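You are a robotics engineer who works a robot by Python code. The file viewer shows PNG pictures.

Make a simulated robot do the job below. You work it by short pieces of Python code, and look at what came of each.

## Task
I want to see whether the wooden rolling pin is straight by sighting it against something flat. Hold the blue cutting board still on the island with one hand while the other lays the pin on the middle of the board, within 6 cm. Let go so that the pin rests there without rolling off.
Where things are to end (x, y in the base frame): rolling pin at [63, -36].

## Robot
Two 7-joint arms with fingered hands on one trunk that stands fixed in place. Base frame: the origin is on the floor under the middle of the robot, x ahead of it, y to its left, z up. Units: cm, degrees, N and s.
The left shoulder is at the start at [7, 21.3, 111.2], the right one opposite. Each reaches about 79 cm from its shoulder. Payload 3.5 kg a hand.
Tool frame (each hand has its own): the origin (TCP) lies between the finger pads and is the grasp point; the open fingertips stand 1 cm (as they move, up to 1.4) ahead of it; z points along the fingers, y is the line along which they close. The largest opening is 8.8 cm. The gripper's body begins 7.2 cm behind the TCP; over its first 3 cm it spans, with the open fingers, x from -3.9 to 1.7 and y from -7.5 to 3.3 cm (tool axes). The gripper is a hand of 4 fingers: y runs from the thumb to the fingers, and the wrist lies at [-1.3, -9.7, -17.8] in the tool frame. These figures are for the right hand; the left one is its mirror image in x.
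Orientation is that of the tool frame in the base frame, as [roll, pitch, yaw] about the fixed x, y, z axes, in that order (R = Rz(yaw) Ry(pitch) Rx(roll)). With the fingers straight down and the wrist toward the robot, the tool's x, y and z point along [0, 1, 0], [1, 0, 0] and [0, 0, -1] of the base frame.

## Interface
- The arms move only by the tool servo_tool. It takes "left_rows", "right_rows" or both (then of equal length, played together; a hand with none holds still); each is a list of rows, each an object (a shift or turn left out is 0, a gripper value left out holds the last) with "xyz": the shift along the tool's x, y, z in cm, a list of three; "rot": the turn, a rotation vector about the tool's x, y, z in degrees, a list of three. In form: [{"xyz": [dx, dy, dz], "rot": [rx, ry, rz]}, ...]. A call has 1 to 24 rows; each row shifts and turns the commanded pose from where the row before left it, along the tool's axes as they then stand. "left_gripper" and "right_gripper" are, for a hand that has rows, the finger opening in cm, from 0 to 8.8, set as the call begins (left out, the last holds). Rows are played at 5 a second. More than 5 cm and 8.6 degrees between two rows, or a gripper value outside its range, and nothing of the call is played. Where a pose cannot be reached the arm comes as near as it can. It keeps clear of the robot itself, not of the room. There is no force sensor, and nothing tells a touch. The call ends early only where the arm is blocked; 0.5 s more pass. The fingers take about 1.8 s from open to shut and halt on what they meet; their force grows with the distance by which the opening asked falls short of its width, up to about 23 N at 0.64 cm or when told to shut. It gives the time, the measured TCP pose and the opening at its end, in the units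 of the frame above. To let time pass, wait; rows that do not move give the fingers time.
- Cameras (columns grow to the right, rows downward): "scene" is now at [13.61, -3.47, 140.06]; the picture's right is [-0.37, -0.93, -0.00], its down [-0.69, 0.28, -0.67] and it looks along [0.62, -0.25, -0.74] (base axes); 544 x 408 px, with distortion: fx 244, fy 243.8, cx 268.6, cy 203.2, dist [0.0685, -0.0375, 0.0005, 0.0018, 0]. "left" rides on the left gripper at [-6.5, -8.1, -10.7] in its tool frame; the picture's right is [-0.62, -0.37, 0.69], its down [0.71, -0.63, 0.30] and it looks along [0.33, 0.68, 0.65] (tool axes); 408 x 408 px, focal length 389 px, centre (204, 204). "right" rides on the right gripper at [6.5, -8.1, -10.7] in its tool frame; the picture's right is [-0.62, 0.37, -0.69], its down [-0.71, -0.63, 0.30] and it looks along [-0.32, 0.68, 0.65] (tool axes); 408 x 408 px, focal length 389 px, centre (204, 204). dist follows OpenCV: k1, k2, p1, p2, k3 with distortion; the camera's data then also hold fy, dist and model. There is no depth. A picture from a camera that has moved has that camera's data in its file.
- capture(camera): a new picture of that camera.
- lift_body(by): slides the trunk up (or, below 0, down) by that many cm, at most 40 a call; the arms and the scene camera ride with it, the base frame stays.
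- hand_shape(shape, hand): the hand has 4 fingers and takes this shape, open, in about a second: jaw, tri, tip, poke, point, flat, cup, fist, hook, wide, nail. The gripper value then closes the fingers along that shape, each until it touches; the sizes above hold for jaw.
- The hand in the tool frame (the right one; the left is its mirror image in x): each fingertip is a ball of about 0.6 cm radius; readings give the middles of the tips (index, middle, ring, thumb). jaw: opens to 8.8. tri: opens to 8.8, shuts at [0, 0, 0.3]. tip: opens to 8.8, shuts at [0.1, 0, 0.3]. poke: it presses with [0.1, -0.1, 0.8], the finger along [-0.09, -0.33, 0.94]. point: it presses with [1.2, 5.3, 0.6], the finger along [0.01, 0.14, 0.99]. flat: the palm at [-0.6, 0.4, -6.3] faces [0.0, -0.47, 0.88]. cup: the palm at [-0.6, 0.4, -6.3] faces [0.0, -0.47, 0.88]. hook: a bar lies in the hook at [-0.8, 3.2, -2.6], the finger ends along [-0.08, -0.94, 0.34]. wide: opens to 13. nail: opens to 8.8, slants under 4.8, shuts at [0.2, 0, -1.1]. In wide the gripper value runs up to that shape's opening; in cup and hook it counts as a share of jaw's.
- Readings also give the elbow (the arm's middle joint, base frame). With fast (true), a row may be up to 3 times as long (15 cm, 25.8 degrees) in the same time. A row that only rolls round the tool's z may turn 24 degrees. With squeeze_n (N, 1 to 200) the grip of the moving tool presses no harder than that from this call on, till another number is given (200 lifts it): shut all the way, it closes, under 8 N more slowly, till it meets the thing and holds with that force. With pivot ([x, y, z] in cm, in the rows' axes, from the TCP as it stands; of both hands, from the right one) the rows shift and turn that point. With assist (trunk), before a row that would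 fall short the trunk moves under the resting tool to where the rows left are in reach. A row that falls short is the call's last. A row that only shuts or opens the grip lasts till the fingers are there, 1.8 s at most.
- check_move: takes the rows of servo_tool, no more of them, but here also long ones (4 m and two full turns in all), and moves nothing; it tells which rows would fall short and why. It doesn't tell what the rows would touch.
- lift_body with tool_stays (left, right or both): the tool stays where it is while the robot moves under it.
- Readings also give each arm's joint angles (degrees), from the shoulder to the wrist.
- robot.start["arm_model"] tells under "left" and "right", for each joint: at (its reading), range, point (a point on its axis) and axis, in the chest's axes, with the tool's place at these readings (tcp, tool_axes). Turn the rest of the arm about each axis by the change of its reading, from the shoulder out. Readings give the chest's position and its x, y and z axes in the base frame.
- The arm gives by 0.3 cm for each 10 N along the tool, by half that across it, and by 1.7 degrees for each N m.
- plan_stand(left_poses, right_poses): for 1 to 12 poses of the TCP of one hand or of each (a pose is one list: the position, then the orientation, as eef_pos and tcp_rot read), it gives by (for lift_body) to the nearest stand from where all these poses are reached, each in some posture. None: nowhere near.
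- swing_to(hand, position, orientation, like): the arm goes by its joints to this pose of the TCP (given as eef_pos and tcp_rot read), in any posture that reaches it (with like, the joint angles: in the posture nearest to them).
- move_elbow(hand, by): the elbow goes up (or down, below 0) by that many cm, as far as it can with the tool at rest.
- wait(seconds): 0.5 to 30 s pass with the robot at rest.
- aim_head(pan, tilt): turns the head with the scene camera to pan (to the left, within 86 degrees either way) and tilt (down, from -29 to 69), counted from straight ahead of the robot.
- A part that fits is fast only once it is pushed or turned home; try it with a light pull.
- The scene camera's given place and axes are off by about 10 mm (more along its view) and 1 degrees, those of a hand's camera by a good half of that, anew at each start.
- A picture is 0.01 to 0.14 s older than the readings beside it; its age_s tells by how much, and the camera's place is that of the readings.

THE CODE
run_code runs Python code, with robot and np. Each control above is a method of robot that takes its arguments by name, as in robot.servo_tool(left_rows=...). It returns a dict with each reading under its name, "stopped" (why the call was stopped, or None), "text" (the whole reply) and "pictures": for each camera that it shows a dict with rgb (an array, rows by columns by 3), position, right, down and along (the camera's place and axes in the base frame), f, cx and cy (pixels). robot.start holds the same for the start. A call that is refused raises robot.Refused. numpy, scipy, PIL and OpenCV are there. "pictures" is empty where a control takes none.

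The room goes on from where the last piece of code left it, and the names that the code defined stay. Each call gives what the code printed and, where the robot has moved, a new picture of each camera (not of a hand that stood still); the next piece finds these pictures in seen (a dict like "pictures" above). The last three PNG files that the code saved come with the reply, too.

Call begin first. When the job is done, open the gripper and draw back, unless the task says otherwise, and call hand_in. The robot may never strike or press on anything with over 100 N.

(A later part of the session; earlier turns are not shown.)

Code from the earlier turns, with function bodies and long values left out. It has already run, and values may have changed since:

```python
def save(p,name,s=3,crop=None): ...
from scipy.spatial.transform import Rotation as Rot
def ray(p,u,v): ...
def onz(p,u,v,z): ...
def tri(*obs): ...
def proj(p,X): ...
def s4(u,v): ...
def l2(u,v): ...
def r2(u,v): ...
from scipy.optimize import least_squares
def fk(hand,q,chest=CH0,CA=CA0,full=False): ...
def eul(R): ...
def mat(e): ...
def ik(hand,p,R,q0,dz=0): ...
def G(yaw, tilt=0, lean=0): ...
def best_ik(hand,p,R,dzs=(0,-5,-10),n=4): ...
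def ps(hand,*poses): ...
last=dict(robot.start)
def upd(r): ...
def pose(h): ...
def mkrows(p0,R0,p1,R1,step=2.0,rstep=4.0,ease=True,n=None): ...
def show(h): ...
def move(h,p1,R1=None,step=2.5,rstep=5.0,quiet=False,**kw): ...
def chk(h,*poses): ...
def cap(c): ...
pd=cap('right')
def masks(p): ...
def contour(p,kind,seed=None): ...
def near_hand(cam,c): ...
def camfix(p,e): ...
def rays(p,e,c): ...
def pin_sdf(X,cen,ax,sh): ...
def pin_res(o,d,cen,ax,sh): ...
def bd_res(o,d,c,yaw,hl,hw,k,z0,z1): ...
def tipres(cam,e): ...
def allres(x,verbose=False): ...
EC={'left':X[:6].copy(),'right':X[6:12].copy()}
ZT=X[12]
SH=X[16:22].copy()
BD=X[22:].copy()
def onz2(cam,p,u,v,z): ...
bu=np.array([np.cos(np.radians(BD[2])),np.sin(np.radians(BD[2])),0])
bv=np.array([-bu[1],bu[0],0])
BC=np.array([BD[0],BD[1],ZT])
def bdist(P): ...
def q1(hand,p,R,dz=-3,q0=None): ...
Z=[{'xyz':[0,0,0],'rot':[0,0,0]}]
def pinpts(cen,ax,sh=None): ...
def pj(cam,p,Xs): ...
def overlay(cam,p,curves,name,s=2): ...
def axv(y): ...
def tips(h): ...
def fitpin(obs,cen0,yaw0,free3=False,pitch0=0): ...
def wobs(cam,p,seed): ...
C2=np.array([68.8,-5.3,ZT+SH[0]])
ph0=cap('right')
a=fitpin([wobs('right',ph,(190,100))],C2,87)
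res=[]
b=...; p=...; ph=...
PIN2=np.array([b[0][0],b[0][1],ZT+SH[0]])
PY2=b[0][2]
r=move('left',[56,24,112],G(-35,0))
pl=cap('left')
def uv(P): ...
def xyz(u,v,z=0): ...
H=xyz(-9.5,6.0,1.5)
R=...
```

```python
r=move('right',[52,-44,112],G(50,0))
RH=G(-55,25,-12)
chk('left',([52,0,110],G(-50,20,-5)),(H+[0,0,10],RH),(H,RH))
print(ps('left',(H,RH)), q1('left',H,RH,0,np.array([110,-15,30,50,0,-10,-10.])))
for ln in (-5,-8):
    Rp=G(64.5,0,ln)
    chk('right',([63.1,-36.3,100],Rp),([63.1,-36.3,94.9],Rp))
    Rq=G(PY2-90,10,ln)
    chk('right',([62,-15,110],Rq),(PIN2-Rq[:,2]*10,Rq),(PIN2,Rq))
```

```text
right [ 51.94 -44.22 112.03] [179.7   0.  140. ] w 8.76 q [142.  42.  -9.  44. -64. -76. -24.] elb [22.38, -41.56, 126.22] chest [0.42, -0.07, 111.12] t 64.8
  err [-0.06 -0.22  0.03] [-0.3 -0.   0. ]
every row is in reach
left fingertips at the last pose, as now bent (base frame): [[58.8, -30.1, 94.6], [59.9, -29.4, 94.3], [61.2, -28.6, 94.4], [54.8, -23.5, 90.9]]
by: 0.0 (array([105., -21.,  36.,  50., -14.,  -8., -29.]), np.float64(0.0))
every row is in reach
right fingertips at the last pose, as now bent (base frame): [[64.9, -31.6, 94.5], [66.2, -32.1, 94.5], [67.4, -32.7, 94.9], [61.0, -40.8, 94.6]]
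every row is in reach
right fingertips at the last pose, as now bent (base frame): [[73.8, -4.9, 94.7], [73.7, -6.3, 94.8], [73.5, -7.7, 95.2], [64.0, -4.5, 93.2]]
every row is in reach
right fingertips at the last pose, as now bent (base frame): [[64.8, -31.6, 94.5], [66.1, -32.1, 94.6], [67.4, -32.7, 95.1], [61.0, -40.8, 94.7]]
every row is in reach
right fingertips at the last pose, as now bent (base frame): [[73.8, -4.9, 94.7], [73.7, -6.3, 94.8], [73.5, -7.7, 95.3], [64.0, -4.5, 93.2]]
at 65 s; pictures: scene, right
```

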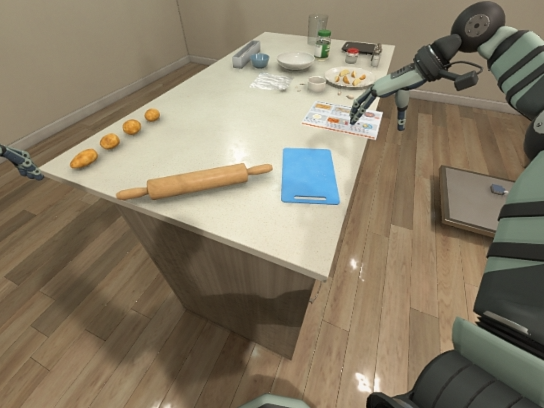

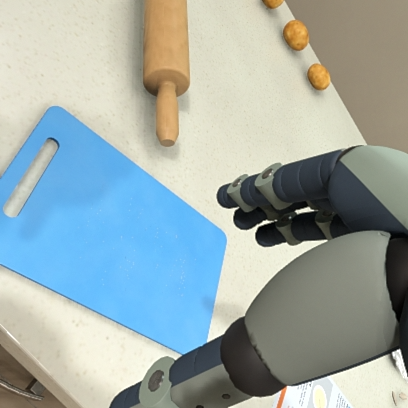

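```python
r=move('left',[52,20,112],G(-50,0))
Rq=G(PY2-90,10,-5)
r=move('right',[60,-22,112],G(15,5,-3))
Pq=PIN2+0.2*axv(PY2)+0.25*Rq[:,2]
r=move('right',Pq-Rq[:,2]*9,Rq,right_gripper=7.0); print(r['right_fingertips'])
pl=cap('left'); pr=cap('right')
overlay('left',pl,pinpts(PIN2,axv(PY2)),'l.png'); overlay('right',pr,pinpts(PIN2,axv(PY2)),'r.png')
```

```text
left [ 52.06  20.19 111.96] [-179.9   -0.1   39.8] w 7.26 q [158.  34.  27.  94.  22. -45. -64.] elb [18.7, 36.66, 133.11] chest [0.41, -0.08, 111.13] t 66.5
  err [ 0.06  0.19 -0.04] [0.1 0.1 0.2]
right [ 60.04 -21.88 111.94] [175.2   2.9 104.6] w 8.76 q [152. -12. -30.  87. -43. -20.   4.] elb [22.88, -16.93, 135.48] chest [0.37, 0.06, 111.25] t 70.8
  err [ 0.04  0.12 -0.06] [0.21 0.08 0.15]
right [ 67.36  -3.84 102.88] [169.9   4.9  83.8] w 7.01 q [130. -11.  34.  64.  44. -14.  -5.] elb [30.46, -13.84, 127.73] chest [0.41, 0.11, 111.22] t 75.4
  err [0.01 0.06 0.01] [-0.04 -0.03  0.3 ]
[[0.46, 4.08, 0.28], [-0.92, 4.12, 0.3], [-2.32, 4.25, 0.01], [0.02, -4.27, 0.27]]
at 75 s; pictures: scene, right, left, l.png, r.png
```

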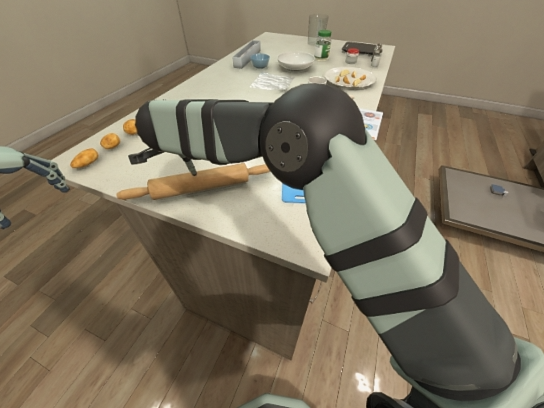

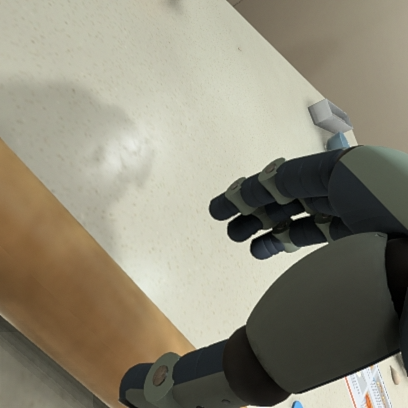

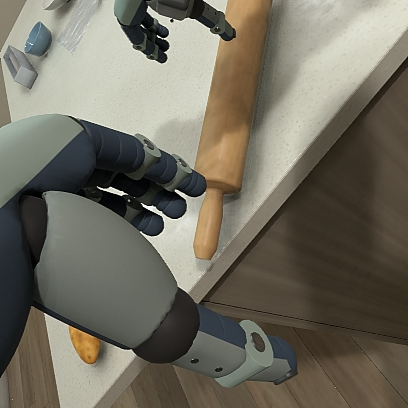

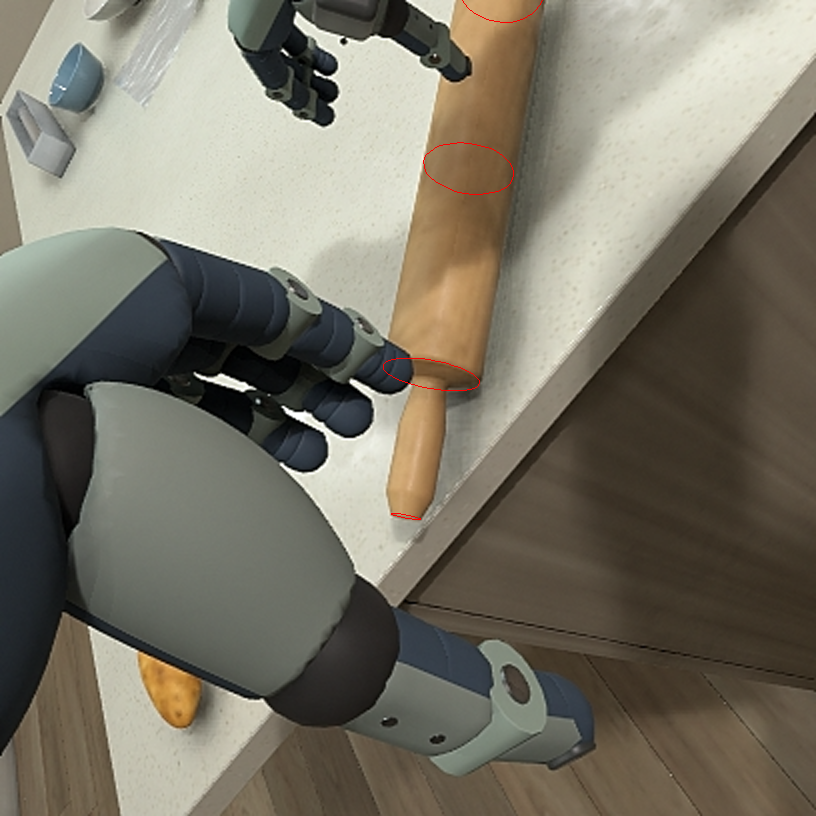

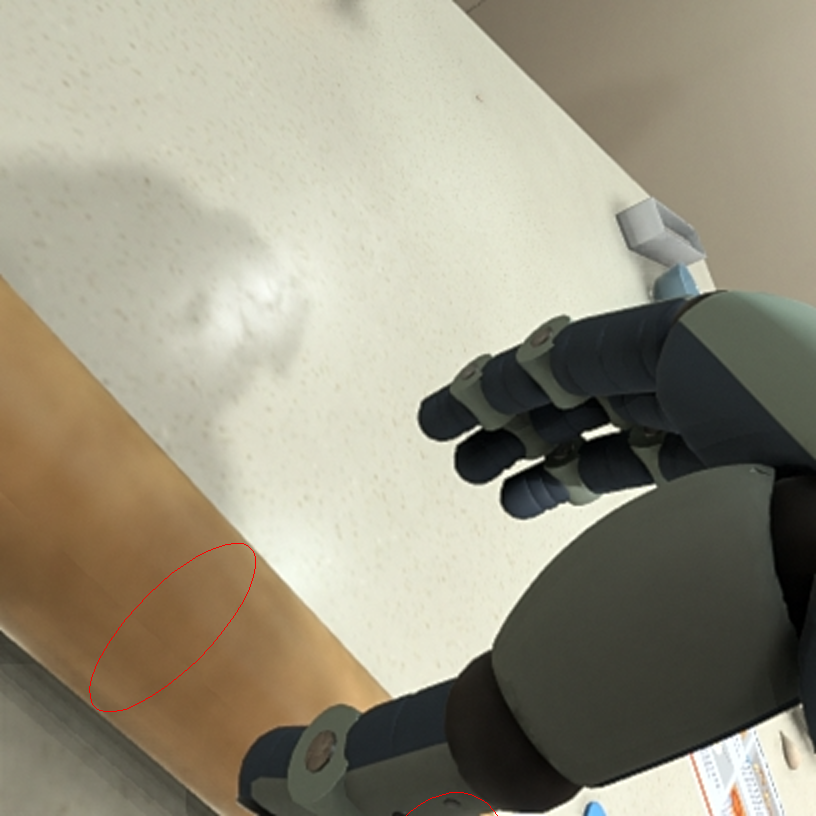

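```python
r=move('right',Pq-Rq[:,2]*3.5,Rq,step=1.2)
r=move('right',Pq,Rq,step=0.7); print(tips('right'))
pl=cap('left'); pr=cap('right')
overlay('left',pl,pinpts(PIN2,axv(PY2)),'l.png'); overlay('right',pr,pinpts(PIN2,axv(PY2)),'r.png')
```

```text
right [68.2  -4.49 97.37] [169.9   5.1  84.4] w 7.01 q [124. -10.  34.  64.  43.  -7.  -5.] elb [32.47, -14.51, 124.94] chest [0.41, 0.2, 111.17] t 77.4
  err [-0.05 -0.03 -0.11] [-0.09 -0.12 -0.32]
right [68.87 -4.84 94.12] [169.9   5.   84.5] w 7.01 q [119. -10.  32.  63.  41.  -4.  -5.] elb [33.18, -14.97, 123.02] chest [0.41, 0.2, 111.17] t 79.4
  err [ 0.04 -0.02  0.08] [-0.1  -0.01 -0.4 ]
[[72.96 -4.74 94.52]
 [72.88 -6.11 94.63]
 [72.82 -7.48 95.05]
 [64.73 -4.51 93.11]]
at 79 s; pictures: scene, right, l.png, r.png
```

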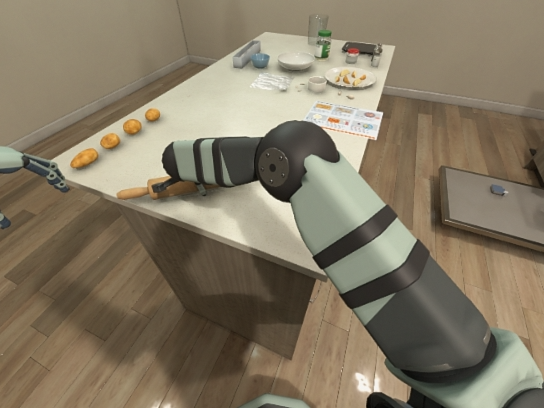

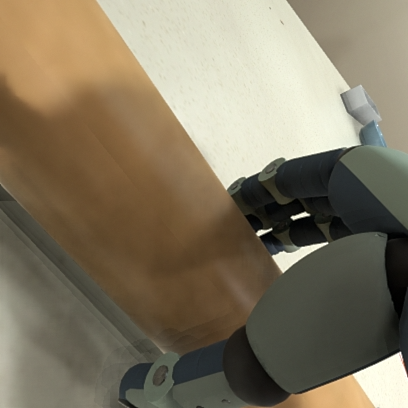

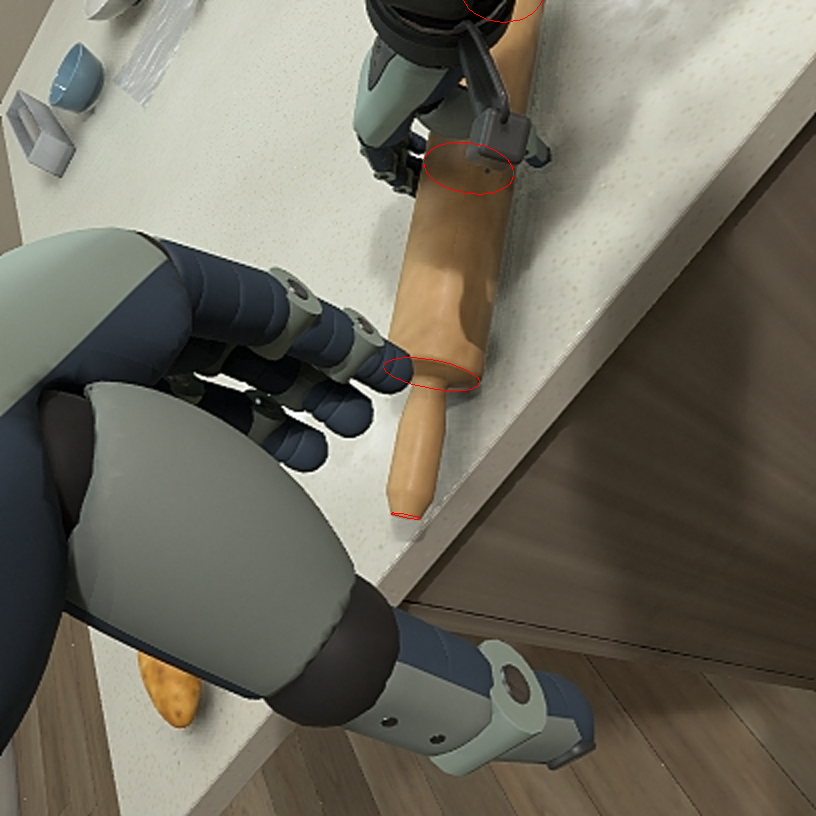

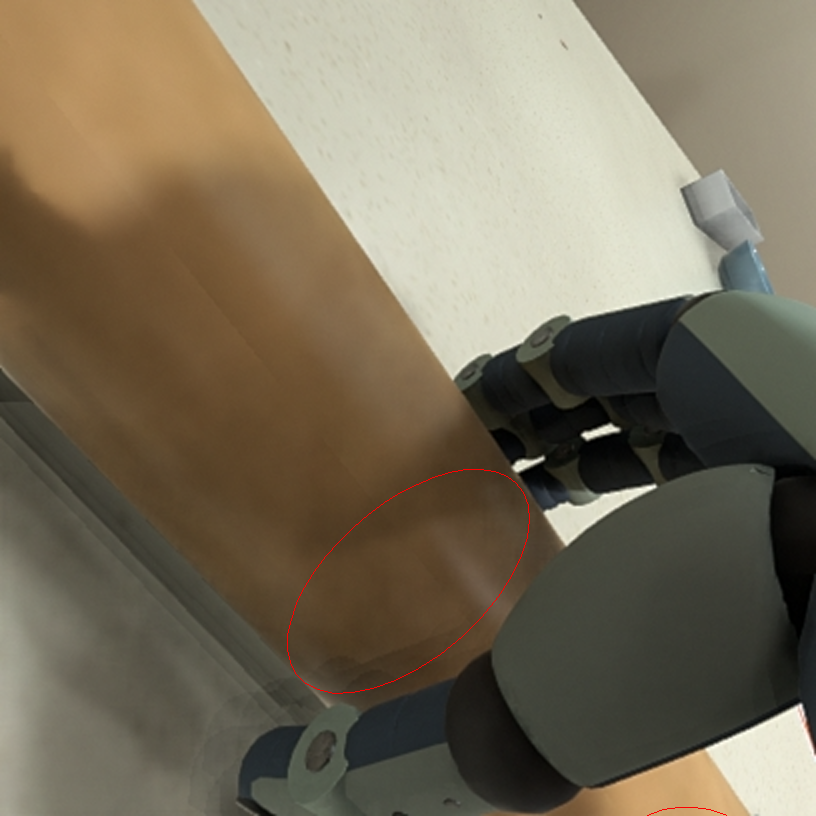

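```python
r=upd(robot.servo_tool(right_rows=Z*3,right_gripper=5.8)); print(r['right_gripper_width'],r['right_fingertips'])
r=upd(robot.servo_tool(right_rows=Z*5,right_gripper=0)); print(r['right_gripper_width'],r['right_fingertips']); show('right')
Pgrasp,Rgrasp=pose('right')
r=move('right',Pgrasp+[0,0,2],Rgrasp,step=0.5); print(r['right_fingertips'])
pl=cap('left'); pr=cap('right')
f=fitpin([wobs('left',pl,(225,140)),wobs('right',pr,(70,50))],PIN2+[0,0,2],PY2,True); print(f)
def f2(f): x=f[0]; return np.array([x[0],x[1],x[3]]),axv(x[2])*np.cos(np.radians(x[4]))+[0,0,np.sin(np.radians(x[4]))]
cen,ax=f2(f); p,R=pose('right'); pin_in=R.T@(cen-p); ax_in=R.T@ax; print(pin_in,ax_in)
overlay('left',pl,pinpts(cen,ax),'l.png')
```

```text
5.81 [[0.44, 3.5, 0.34], [-0.91, 3.43, 0.29], [-2.3, 3.56, -0.03], [0.03, -3.45, 0.37]]
4.5 [[0.54, 3.12, 0.28], [-0.84, 3.03, 0.29], [-2.28, 3.23, -0.07], [0.05, -3.11, 0.28]]
right [68.9  -4.85 94.08] [169.8   4.9  84.4] w 4.5 q [119. -10.  32.  63.  41.  -4.  -5.] elb [33.2, -14.4, 122.94] chest [0.45, 0.22, 111.17] t 82.3
right [68.9  -4.88 96.05] [169.9   4.8  84.1] w 4.41 q [121. -10.  33.  63.  42.  -6.  -5.] elb [32.51, -14.67, 123.97] chest [0.51, 0.1, 111.15] t 84.0
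  err [ 0.   -0.03 -0.03] [0.13 0.05 0.31]
[[0.43, 2.94, 0.28], [-0.84, 3.03, 0.29], [-2.31, 3.06, -0.02], [0.05, -3.11, 0.28]]
(array([68.63, -5.04, 83.75, 96.2 ,  0.03]), np.float64(0.3004440429092124))
[-0.2  -0.22 -0.18] [ 1.    0.02 -0.08]
at 84 s; pictures: scene, right, l.png
```

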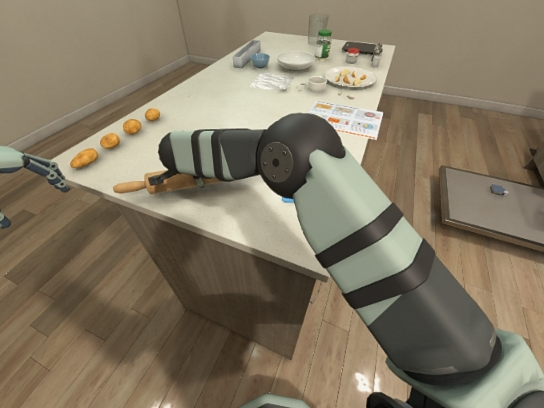

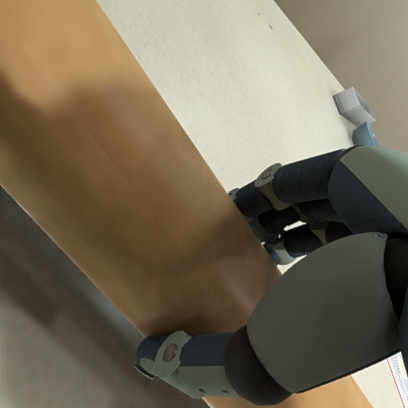

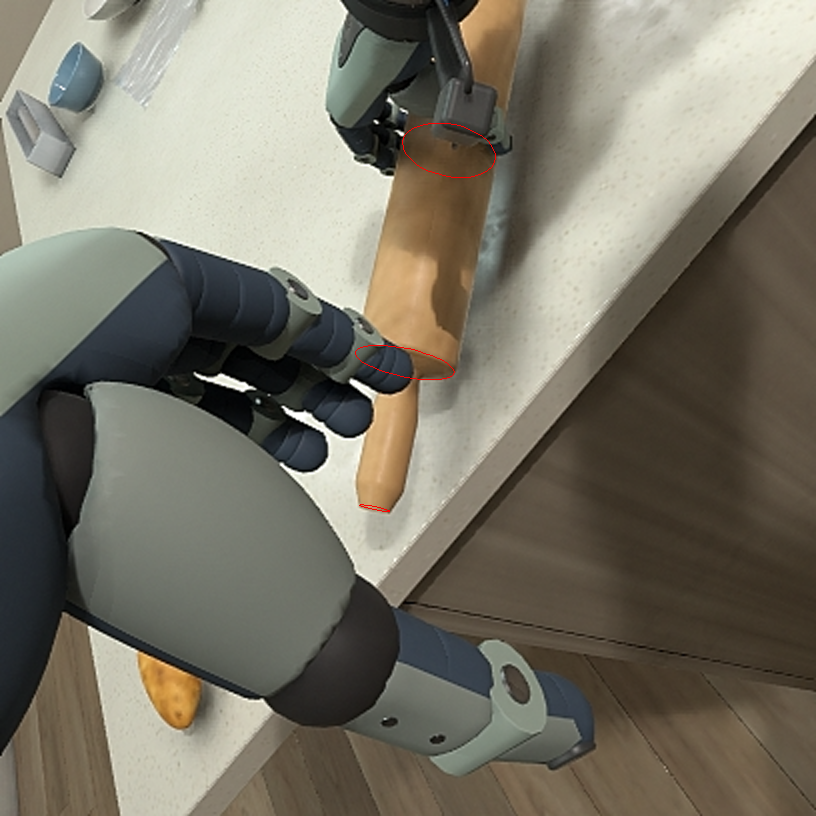

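```python
def align(R,ax_in,target):
    a=R@ax_in; a/=np.linalg.norm(a); w=np.cross(a,target); 
    return Rot.from_rotvec(w).as_matrix()@R
Rp=align(G(64.5,0,-5),ax_in,-bu); print(eul(Rp))
CF=np.array([63.0,-36.2,0])
Pp=CF-Rp@pin_in
p,R=pose('right')
Rm=G(28,5,-5)
chk('right',(p+[0,0,4.5],R),([64,-21,100.5],Rm),(np.r_[Pp[:2],100.0],Rp),(np.r_[Pp[:2],94.8],Rp))
r=move('right',p+[0,0,4.5],R,step=1.0)
r=move('right',[64,-21,100.5],Rm,step=1.3,rstep=2.5); print(r['right_fingertips'])
```

```text
[180.     4.69 155.71]
every row is in reach
right fingertips at the last pose, as now bent (base frame): [[63.7, -33.1, 94.5], [65.0, -33.5, 94.6], [66.2, -34.1, 95.0], [61.6, -38.8, 94.5]]
right [ 68.93  -4.94 100.65] [169.9   4.8  84.1] w 4.34 q [126. -10.  33.  61.  43. -12.  -7.] elb [31.7, -14.38, 126.03] chest [0.49, 0.1, 111.15] t 85.8
  err [ 0.03 -0.06  0.1 ] [0. 0. 0.]
right [ 63.99 -21.07 100.6 ] [174.9   4.8 117.3] w 4.29 q [137.  25.  23.  85.  13. -17. -48.] elb [27.46, -32.86, 129.33] chest [0.39, -0.06, 111.22] t 90.7
  err [-0.01 -0.07  0.1 ] [-0.06  0.16  0.28]
[[0.46, 3.0, 0.29], [-0.91, 3.1, 0.42], [-2.31, 3.06, -0.02], [0.13, -3.15, 0.3]]
at 91 s; pictures: scene, right
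```

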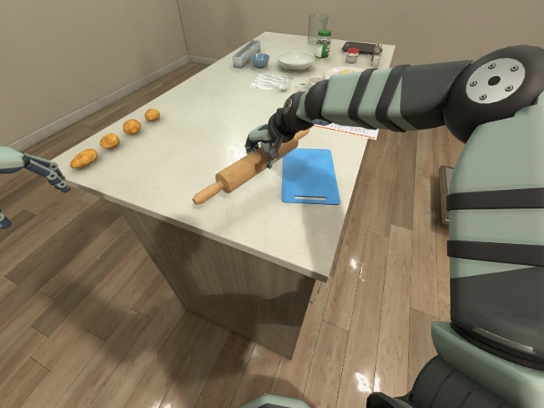

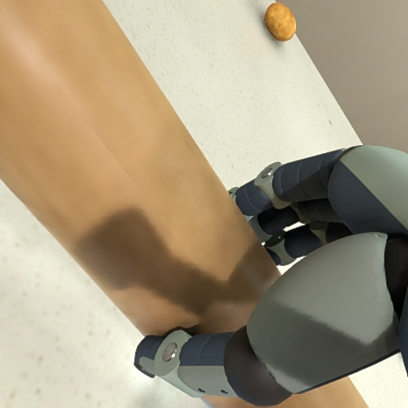

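```python
r=move('right',np.r_[Pp[:2],99.0],Rp,step=1.3,rstep=2.5); print(r['right_fingertips'])
Hh=H+np.array([-5,8,10])
chk('left',(Hh,RH),(H+[0,0,4],RH),(H,RH))
r=move('left',[50,0,110],G(-52,15,-6),left_gripper=0); print(r['left_fingertips'])
pl=cap('left'); pr=cap('right')
p,R=pose('right'); cen=p+R@pin_in; ax=R@ax_in; print(cen,ax)
def bdpts(z=0.6,BD_=None): return [np.array([xyz(a*BD[3],b*BD[4],z) for a,b in ((1,1),(1,-1),(-1,-1),(-1,1),(1,1))])]
overlay('left',pl,pinpts(cen,ax)+bdpts(),'l.png')
```

```text
right [ 62.86 -35.69  98.82] [-180.     4.5  156.1] w 4.29 q [119.  35.  19.  44. -11. -68. -81.] elb [30.0, -37.2, 120.95] chest [0.57, 0.06, 111.26] t 96.4
  err [-0.07  0.24 -0.18] [-0.03  0.19 -0.39]
[[0.46, 3.0, 0.29], [-0.91, 3.1, 0.42], [-2.31, 3.06, -0.02], [0.03, -3.1, 0.19]]
every row is in reach
left fingertips at the last pose, as now bent (base frame): [[59.0, -30.1, 94.9], [60.2, -29.4, 94.6], [61.4, -28.7, 94.7], [55.0, -23.5, 91.2]]
left [ 49.92   0.14 110.11] [165.1   6.   36.7] w 0.02 q [146.  28.  47. 107.  11. -18. -42.] elb [23.61, 33.47, 132.6] chest [0.57, 0.01, 111.3] t 100.3
  err [-0.08  0.14  0.11] [ 0.15 -0.13 -0.3 ]
[[-0.51, -0.1, 0.16], [1.11, 0.06, 0.32], [2.26, 0.19, -0.04], [0.21, 0.25, -0.01]]
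[ 62.83 -36.23  99.07] [-0.91  0.42  0.  ]
at 100 s; pictures: scene, right, left, l.png
```

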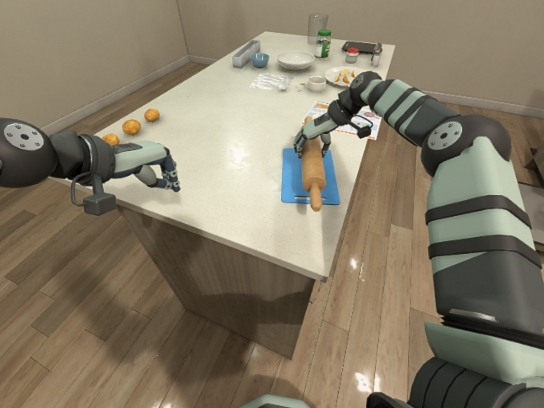

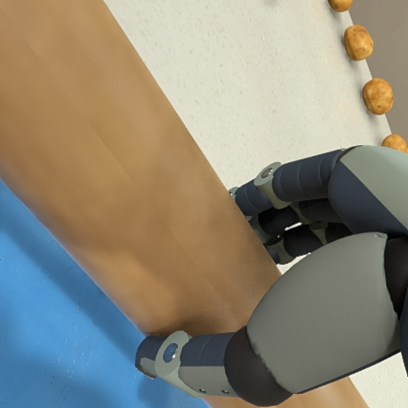

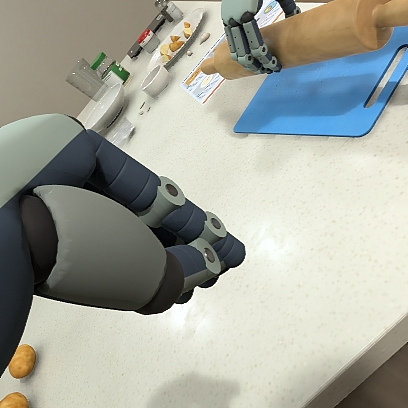

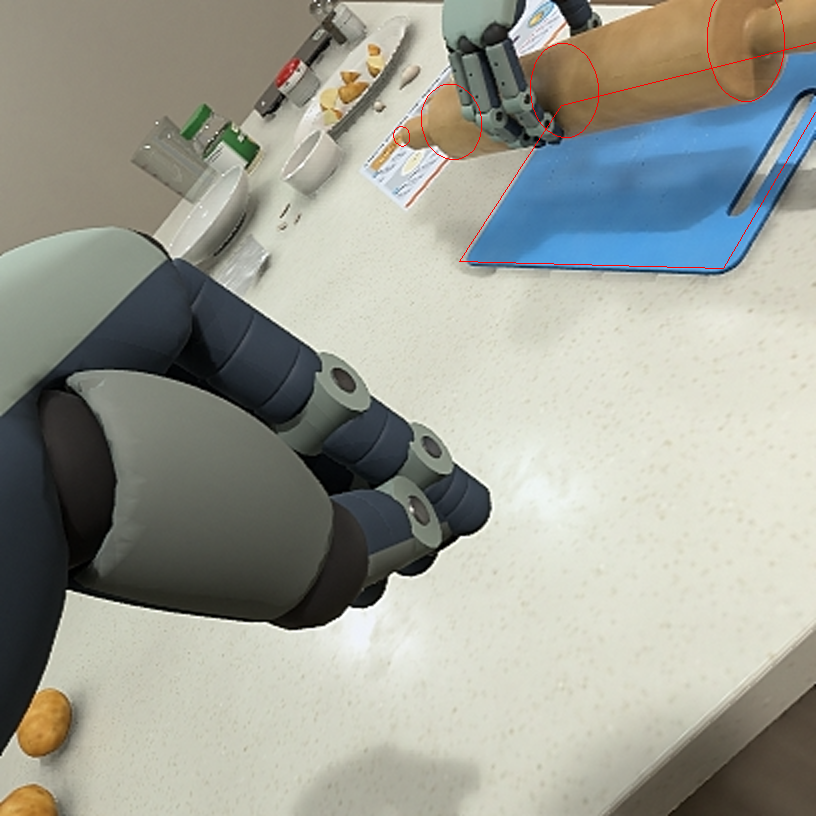

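```python
tl=np.array(last['left_fingertips'])
Htip=xyz(-8.8,6.0,0.7+0.6)   # middle fingertip centre when it touches
Hp=Htip-RH@tl[1]; print(Hp,uv(Hp),uv(tl@RH.T+Hp))
r=move('left',Hp+5*bv-2*bu+[0,0,7],RH,step=2.0,rstep=3); print(uv(tips('left')))
pl=cap('left'); overlay('left',pl,pinpts(cen,ax)+bdpts()+bdpts(0),'l.png')
rs=upd(robot.capture(camera='scene')); save(rs['pictures']['scene'],'s.png',4,(150,90,420,270))
```

```text
[ 56.73 -27.42  93.34] [[-9.55  5.25  1.77]] [[-9.87  4.82  1.68]
 [-8.8   6.    1.3 ]
 [-8.15  7.01  1.46]
 [-9.24  5.32  1.84]]
left [ 57.31 -22.01 100.46] [154.6  10.5  29.9] w 0.02 q [114.  -5.  52.  68.  -2.  -9. -41.] elb [34.38, 16.36, 121.74] chest [0.46, -0.26, 111.14] t 104.6
  err [0.24 0.03 0.12] [0.08 0.34 0.13]
[[-11.78  10.01   8.68]
 [-10.6   11.13   8.43]
 [ -9.95  12.14   8.59]
 [-11.04  10.45   8.96]]
at 105 s; pictures: scene, left, l.png, s.png
```

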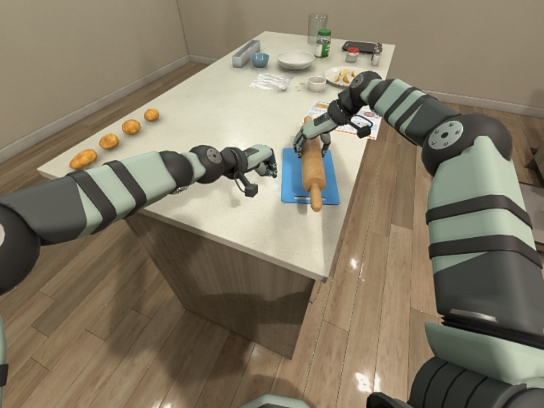

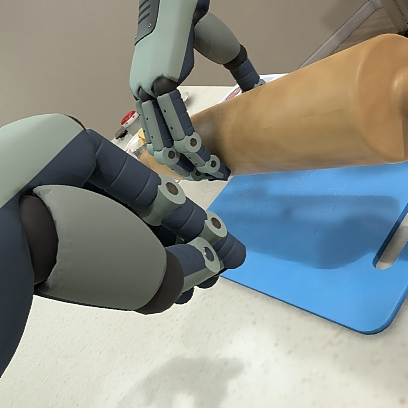

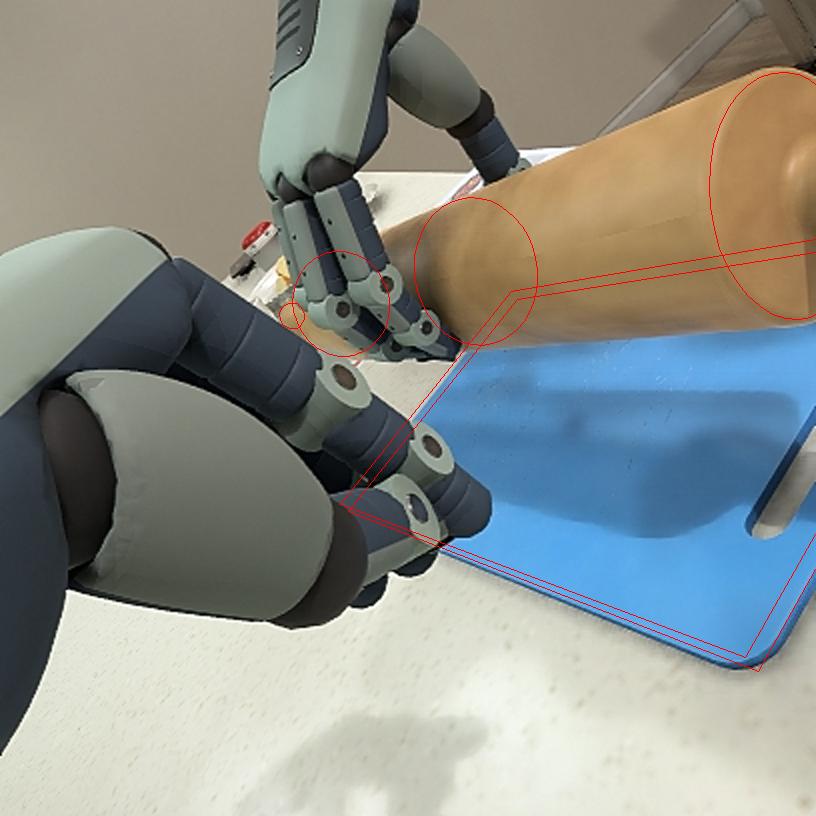

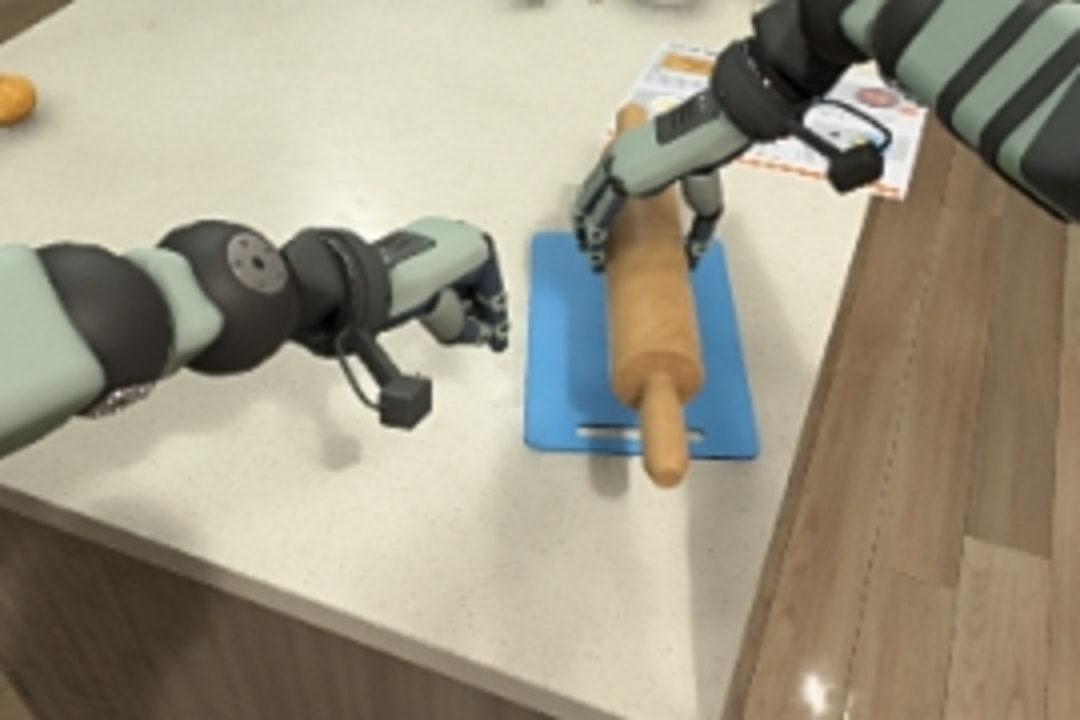

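```python
Hp=Hp+0.15*bv
r=move('left',Hp+[0,0,1.5],RH,step=1.2,rstep=3); print(uv(tips('left')))
pl=cap('left'); overlay('left',pl,bdpts()+bdpts(0),'l0.png')
def nudge(h,d,n=2,**kw):
    p,R=pose(h); v=R.T@np.array(d,float)/n
    return upd(robot.servo_tool(**{h+'_rows':[{'xyz':[float(x) for x in v]}]*n},**kw))
zc=pose('left')[0][2]
for i in range(6):
    r=nudge('left',[0,0,-0.3]); zc-=0.3
    p,R=pose('left'); print(round(zc,2),p,round(p[2]-zc,2),np.array(r['left_tcp_rot']),uv(tips('left'))[:,2],r['left_fingertips'][1:3])
pl=cap('left'); overlay('left',pl,bdpts()+bdpts(0),'l.png')
```

```text
left [ 56.73 -27.2   94.8 ] [154.5  10.9  29.9] w 0.02 q [105. -16.  51.  55.  -3.  -8. -42.] elb [34.53, 11.12, 116.63] chest [0.46, -0.29, 111.14] t 107.8
  err [-0.06  0.08 -0.04] [-0.02 -0.02 -0.05]
[[-10.07   5.07   3.03]
 [ -8.89   6.2    2.76]
 [ -8.24   7.21   2.92]
 [ -9.33   5.51   3.3 ]]
94.5 [ 56.75 -27.32  94.69] 0.19 [154.5  11.   29.9] [2.92 2.65 2.8  3.19] [[1.11, 0.06, 0.32], [2.26, 0.19, -0.04]]
94.2 [ 56.59 -27.33  94.27] 0.07 [154.5  11.   29.9] [2.5  2.23 2.38 2.77] [[1.11, 0.06, 0.32], [2.26, 0.19, -0.04]]
93.9 [ 56.7  -27.29  94.02] 0.12 [154.5  11.   29.9] [2.25 1.98 2.13 2.52] [[1.11, 0.06, 0.32], [2.26, 0.19, -0.04]]
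93.6 [ 56.62 -27.34  93.64] 0.04 [154.5  11.   29.9] [1.87 1.6  1.75 2.14] [[1.11, 0.06, 0.32], [2.26, 0.19, -0.04]]
93.3 [ 56.7  -27.35  93.34] 0.04 [154.5  10.9  29.9] [1.57 1.3  1.46 1.84] [[1.11, 0.06, 0.32], [2.26, 0.19, -0.04]]
93.0 [ 56.7  -27.23  93.16] 0.16 [154.5  11.   29.9] [1.39 1.12 1.27 1.66] [[1.11, 0.06, 0.32], [2.26, 0.19, -0.04]]
at 112 s; pictures: scene, left, l0.png, l.png
```

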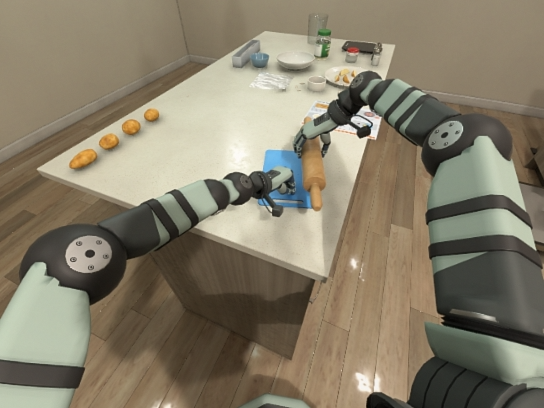

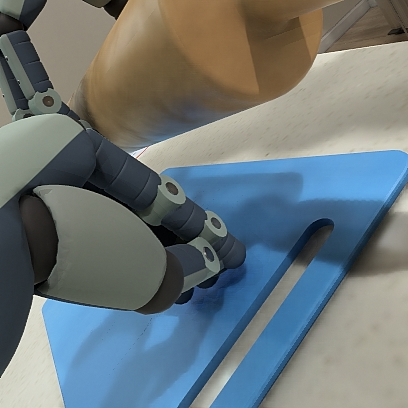

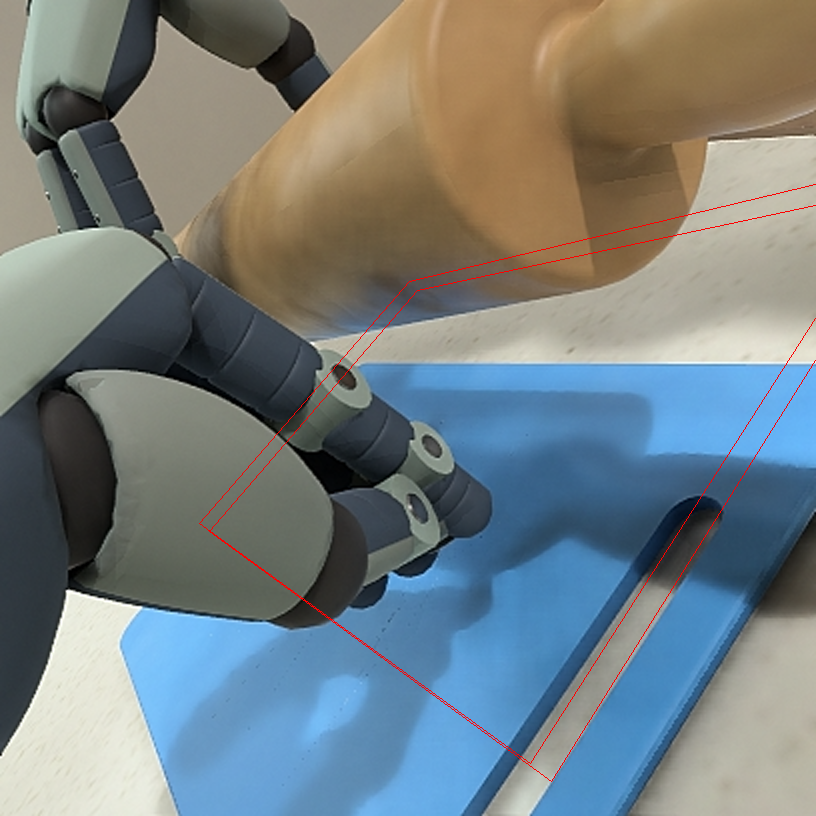

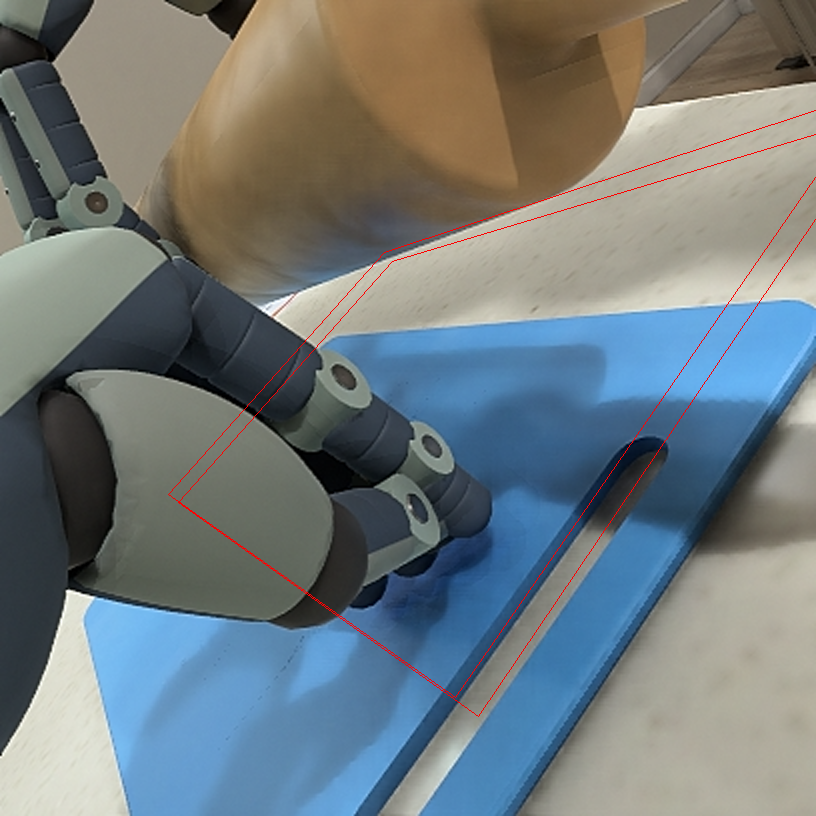

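```python
def bobs(cam,p):
    c=contour(p,'blue'); return (cam,p,c[~near_hand(cam,c)])
def fitbd(obs,x0,scale=(10,3,1)):
    def f(x):
        out=[]
        for cam,p,c in obs:
            o,d=rays(p,EC[cam],c); out.append(bd_res(o,d,x[:2],np.radians(x[2]),BD[3],BD[4],BD[5],ZT,ZT+0.65))
        return np.concatenate(out)
    x=np.array(x0,float)
    for sc in scale:
        s=least_squares(f,x,loss='cauchy',f_scale=sc,diff_step=1e-5); x=s.x
    return x,np.median(np.abs(s.fun)),np.mean(np.abs(s.fun)<2)
def bdp(x,z=0.65):
    u=axv(x[2]);v=axv(x[2]+90);c=np.array([x[0],x[1],ZT+z])
    cs=[c+a*BD[3]*u+b*BD[4]*v for a,b in ((1,1),(1,-1),(-1,-1),(-1,1),(1,1))]
    return [np.vstack([np.linspace(cs[i],cs[i+1],20) for i in range(4)])]
pl=cap('left'); pr=cap('right')
b1=fitbd([bobs('left',pl)],[*(BC+6.5*bv)[:2],-25.5]); print(b1,uv(np.r_[b1[0][:2],ZT]))
rs=upd(robot.capture(camera='scene')); sc1=rs['pictures']['scene']; save(sc1,'s.png',4,(150,90,420,270))
upd(robot.wait(seconds=2)); pl=cap('left'); b2=fitbd([bobs('left',pl)],b1[0]); print(b2)
overlay('left',pl,bdp(b2[0]),'l.png'); overlay('right',pr,bdp(b2[0]),'r.png')
print(rs['text'])
```

```text
(array([ 66.52, -30.79, -26.88]), np.float64(19.88339582503781), np.float64(0.3404255319148936)) [[0.74 6.42 0.  ]]
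(array([ 66.55, -30.81, -26.83]), np.float64(24.094270519825635), np.float64(0.31155778894472363))
taken
at 114 s; pictures: scene, s.png, l.png, r.png
```

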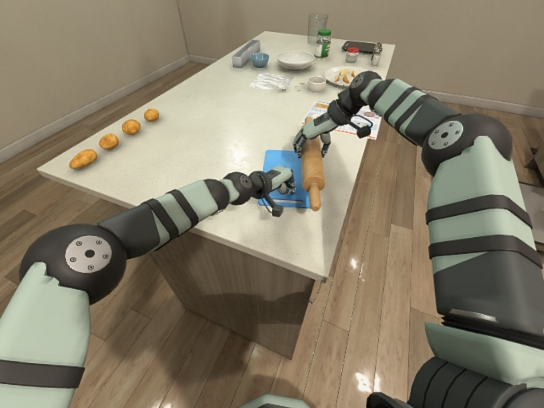

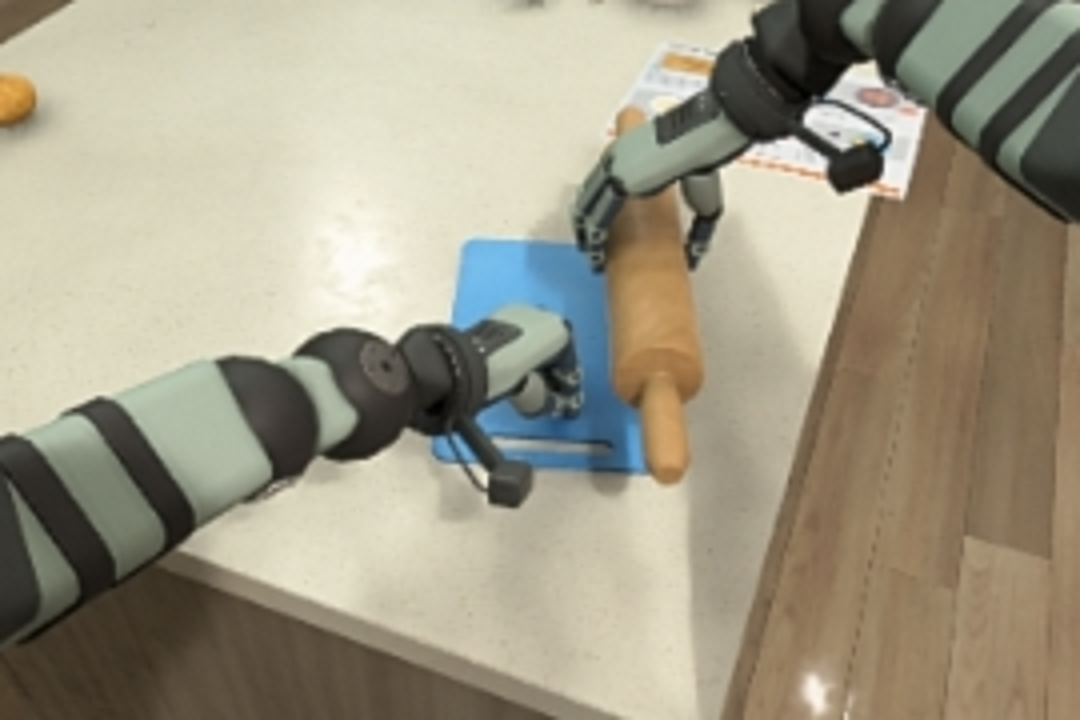

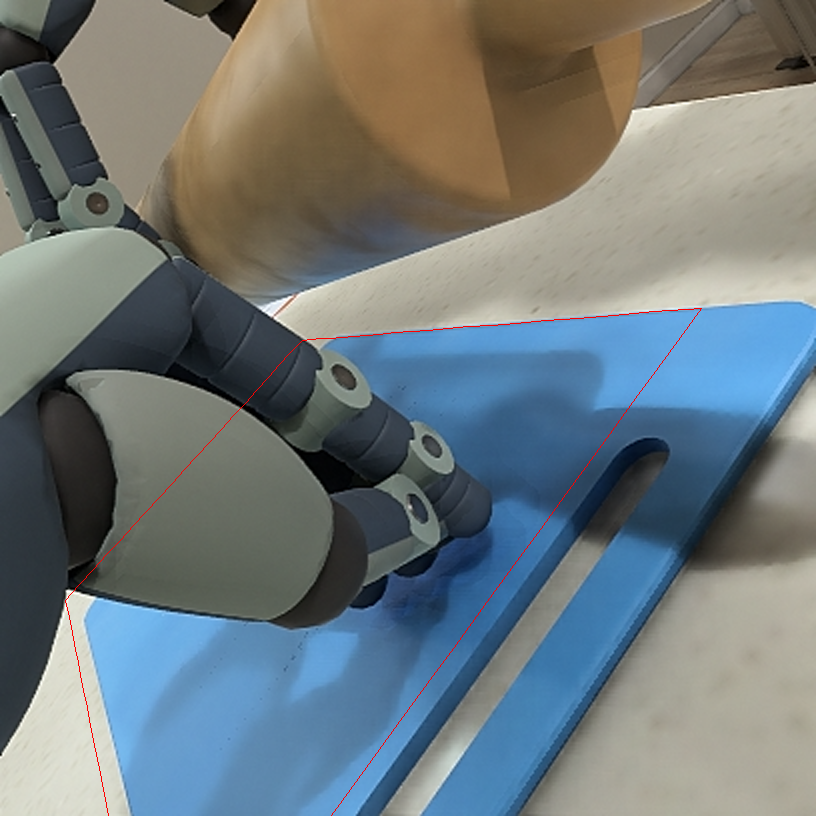

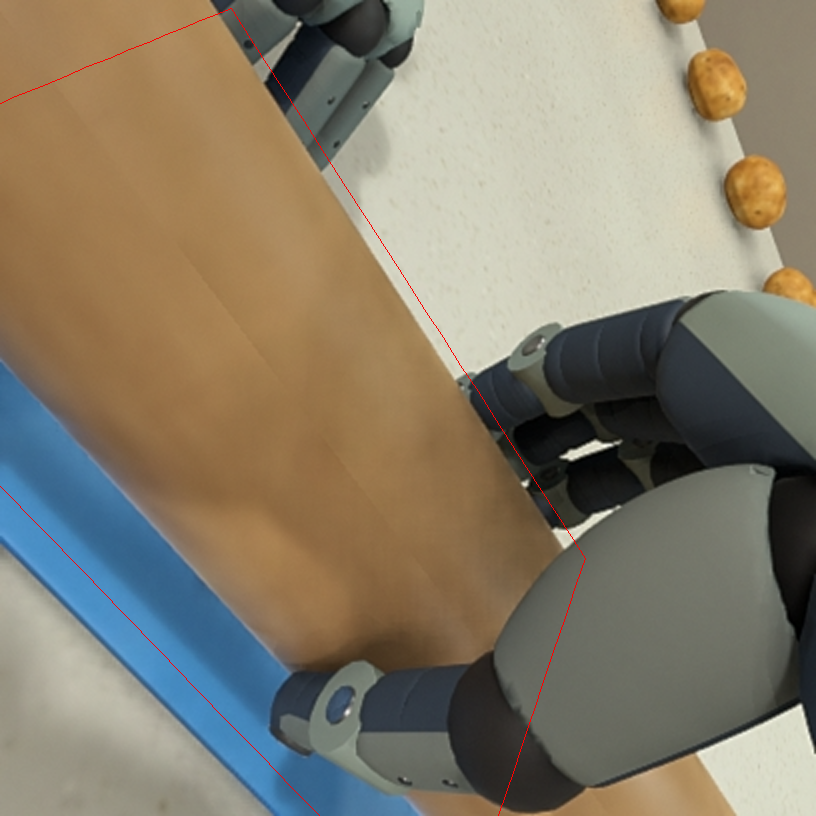

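```python
def strip_slot(ob,x):
    cam,p,c=ob; o,d=rays(p,EC[cam],c); t=(ZT+.65-o[2])/d[:,2]; P=o[:2]+d[:,:2]*t[:,None]-x[:2]
    u=P@axv(x[2])[:2]; v=P@axv(x[2]+90)[:2]
    keep=~((np.abs(v)<5.8)&(np.abs(u)<11.9))&(np.abs(u)<15)&(np.abs(v)<10)
    return cam,p,c[keep]
g=np.r_[(BC+5.7*bv-1.4*bu)[:2],-26]
b2=fitbd([strip_slot(bobs('left',pl),g)],g,(20,5,2)); print(b2,uv(np.r_[b2[0][:2],ZT]))
for n,(u_,v_) in dict(FL=(464,238),NL=(432,460)).items(): print(n,uv(onz(sc1,150+u_/4-.375,90+v_/4-.375,ZT+.6)))
for n,o in dict(FL0=s4(1053,271),NL0=s4(1044,488)).items(): print(n,uv(onz(*o,ZT+.6)))
overlay('left',pl,bdp(b2[0]),'l.png')
for i in range(4):
    pl=cap('left'); pr=cap('right')
    f=fitpin([wobs('left',pl,(250,50)),wobs('right',pr,(70,50))],cen,154.5,True); print(last['time'],f)
    upd(robot.wait(seconds=0.7))
print(last['right_fingertips'],last['right_gripper_width']); show('right'); show('left')
c_,a_=f2(f); overlay('left',pl,pinpts(c_,a_),'l2.png')
```

```text
(array([ 64.2 , -29.62, -26.83]), np.float64(0.23156703984788418), np.float64(0.7653061224489796)) [[-1.86  6.47  0.  ]]
FL [[ 8.3  13.64  0.6 ]]
NL [[-16.15  13.96   0.6 ]]
FL0 [[9.63 8.02 0.6 ]]
NL0 [[-14.84   7.97   0.6 ]]
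114.3 (array([ 62.55, -35.44, 155.03,  98.7 ,   2.92]), np.float64(1.6456226123150295))
115.0 (array([ 62.56, -35.46, 154.94,  98.71,   2.89]), np.float64(1.6067485185882273))
115.7 (array([ 62.57, -35.48, 156.98,  98.71,   3.04]), np.float64(2.049145286645225))
116.4 (array([ 62.57, -35.46, 156.83,  98.7 ,   3.11]), np.float64(1.9050934592820319))
[[0.46, 3.0, 0.29], [-0.92, 3.12, 0.39], [-2.31, 3.06, -0.02], [-0.02, -3.16, 0.29]] 4.29
right [ 62.79 -35.98  98.88] [-180.     4.5  156.1] w 4.29 q [119.  35.  19.  45. -11. -68. -81.] elb [29.91, -37.46, 120.94] chest [0.46, -0.28, 111.14] t 117.1
left [ 56.7  -27.22  93.19] [154.5  11.   29.9] w 0.02 q [103. -16.  50.  54.  -4.  -7. -43.] elb [34.33, 10.67, 115.15] chest [0.46, -0.28, 111.14] t 117.1
at 117 s; pictures: scene, l.png, l2.png
```

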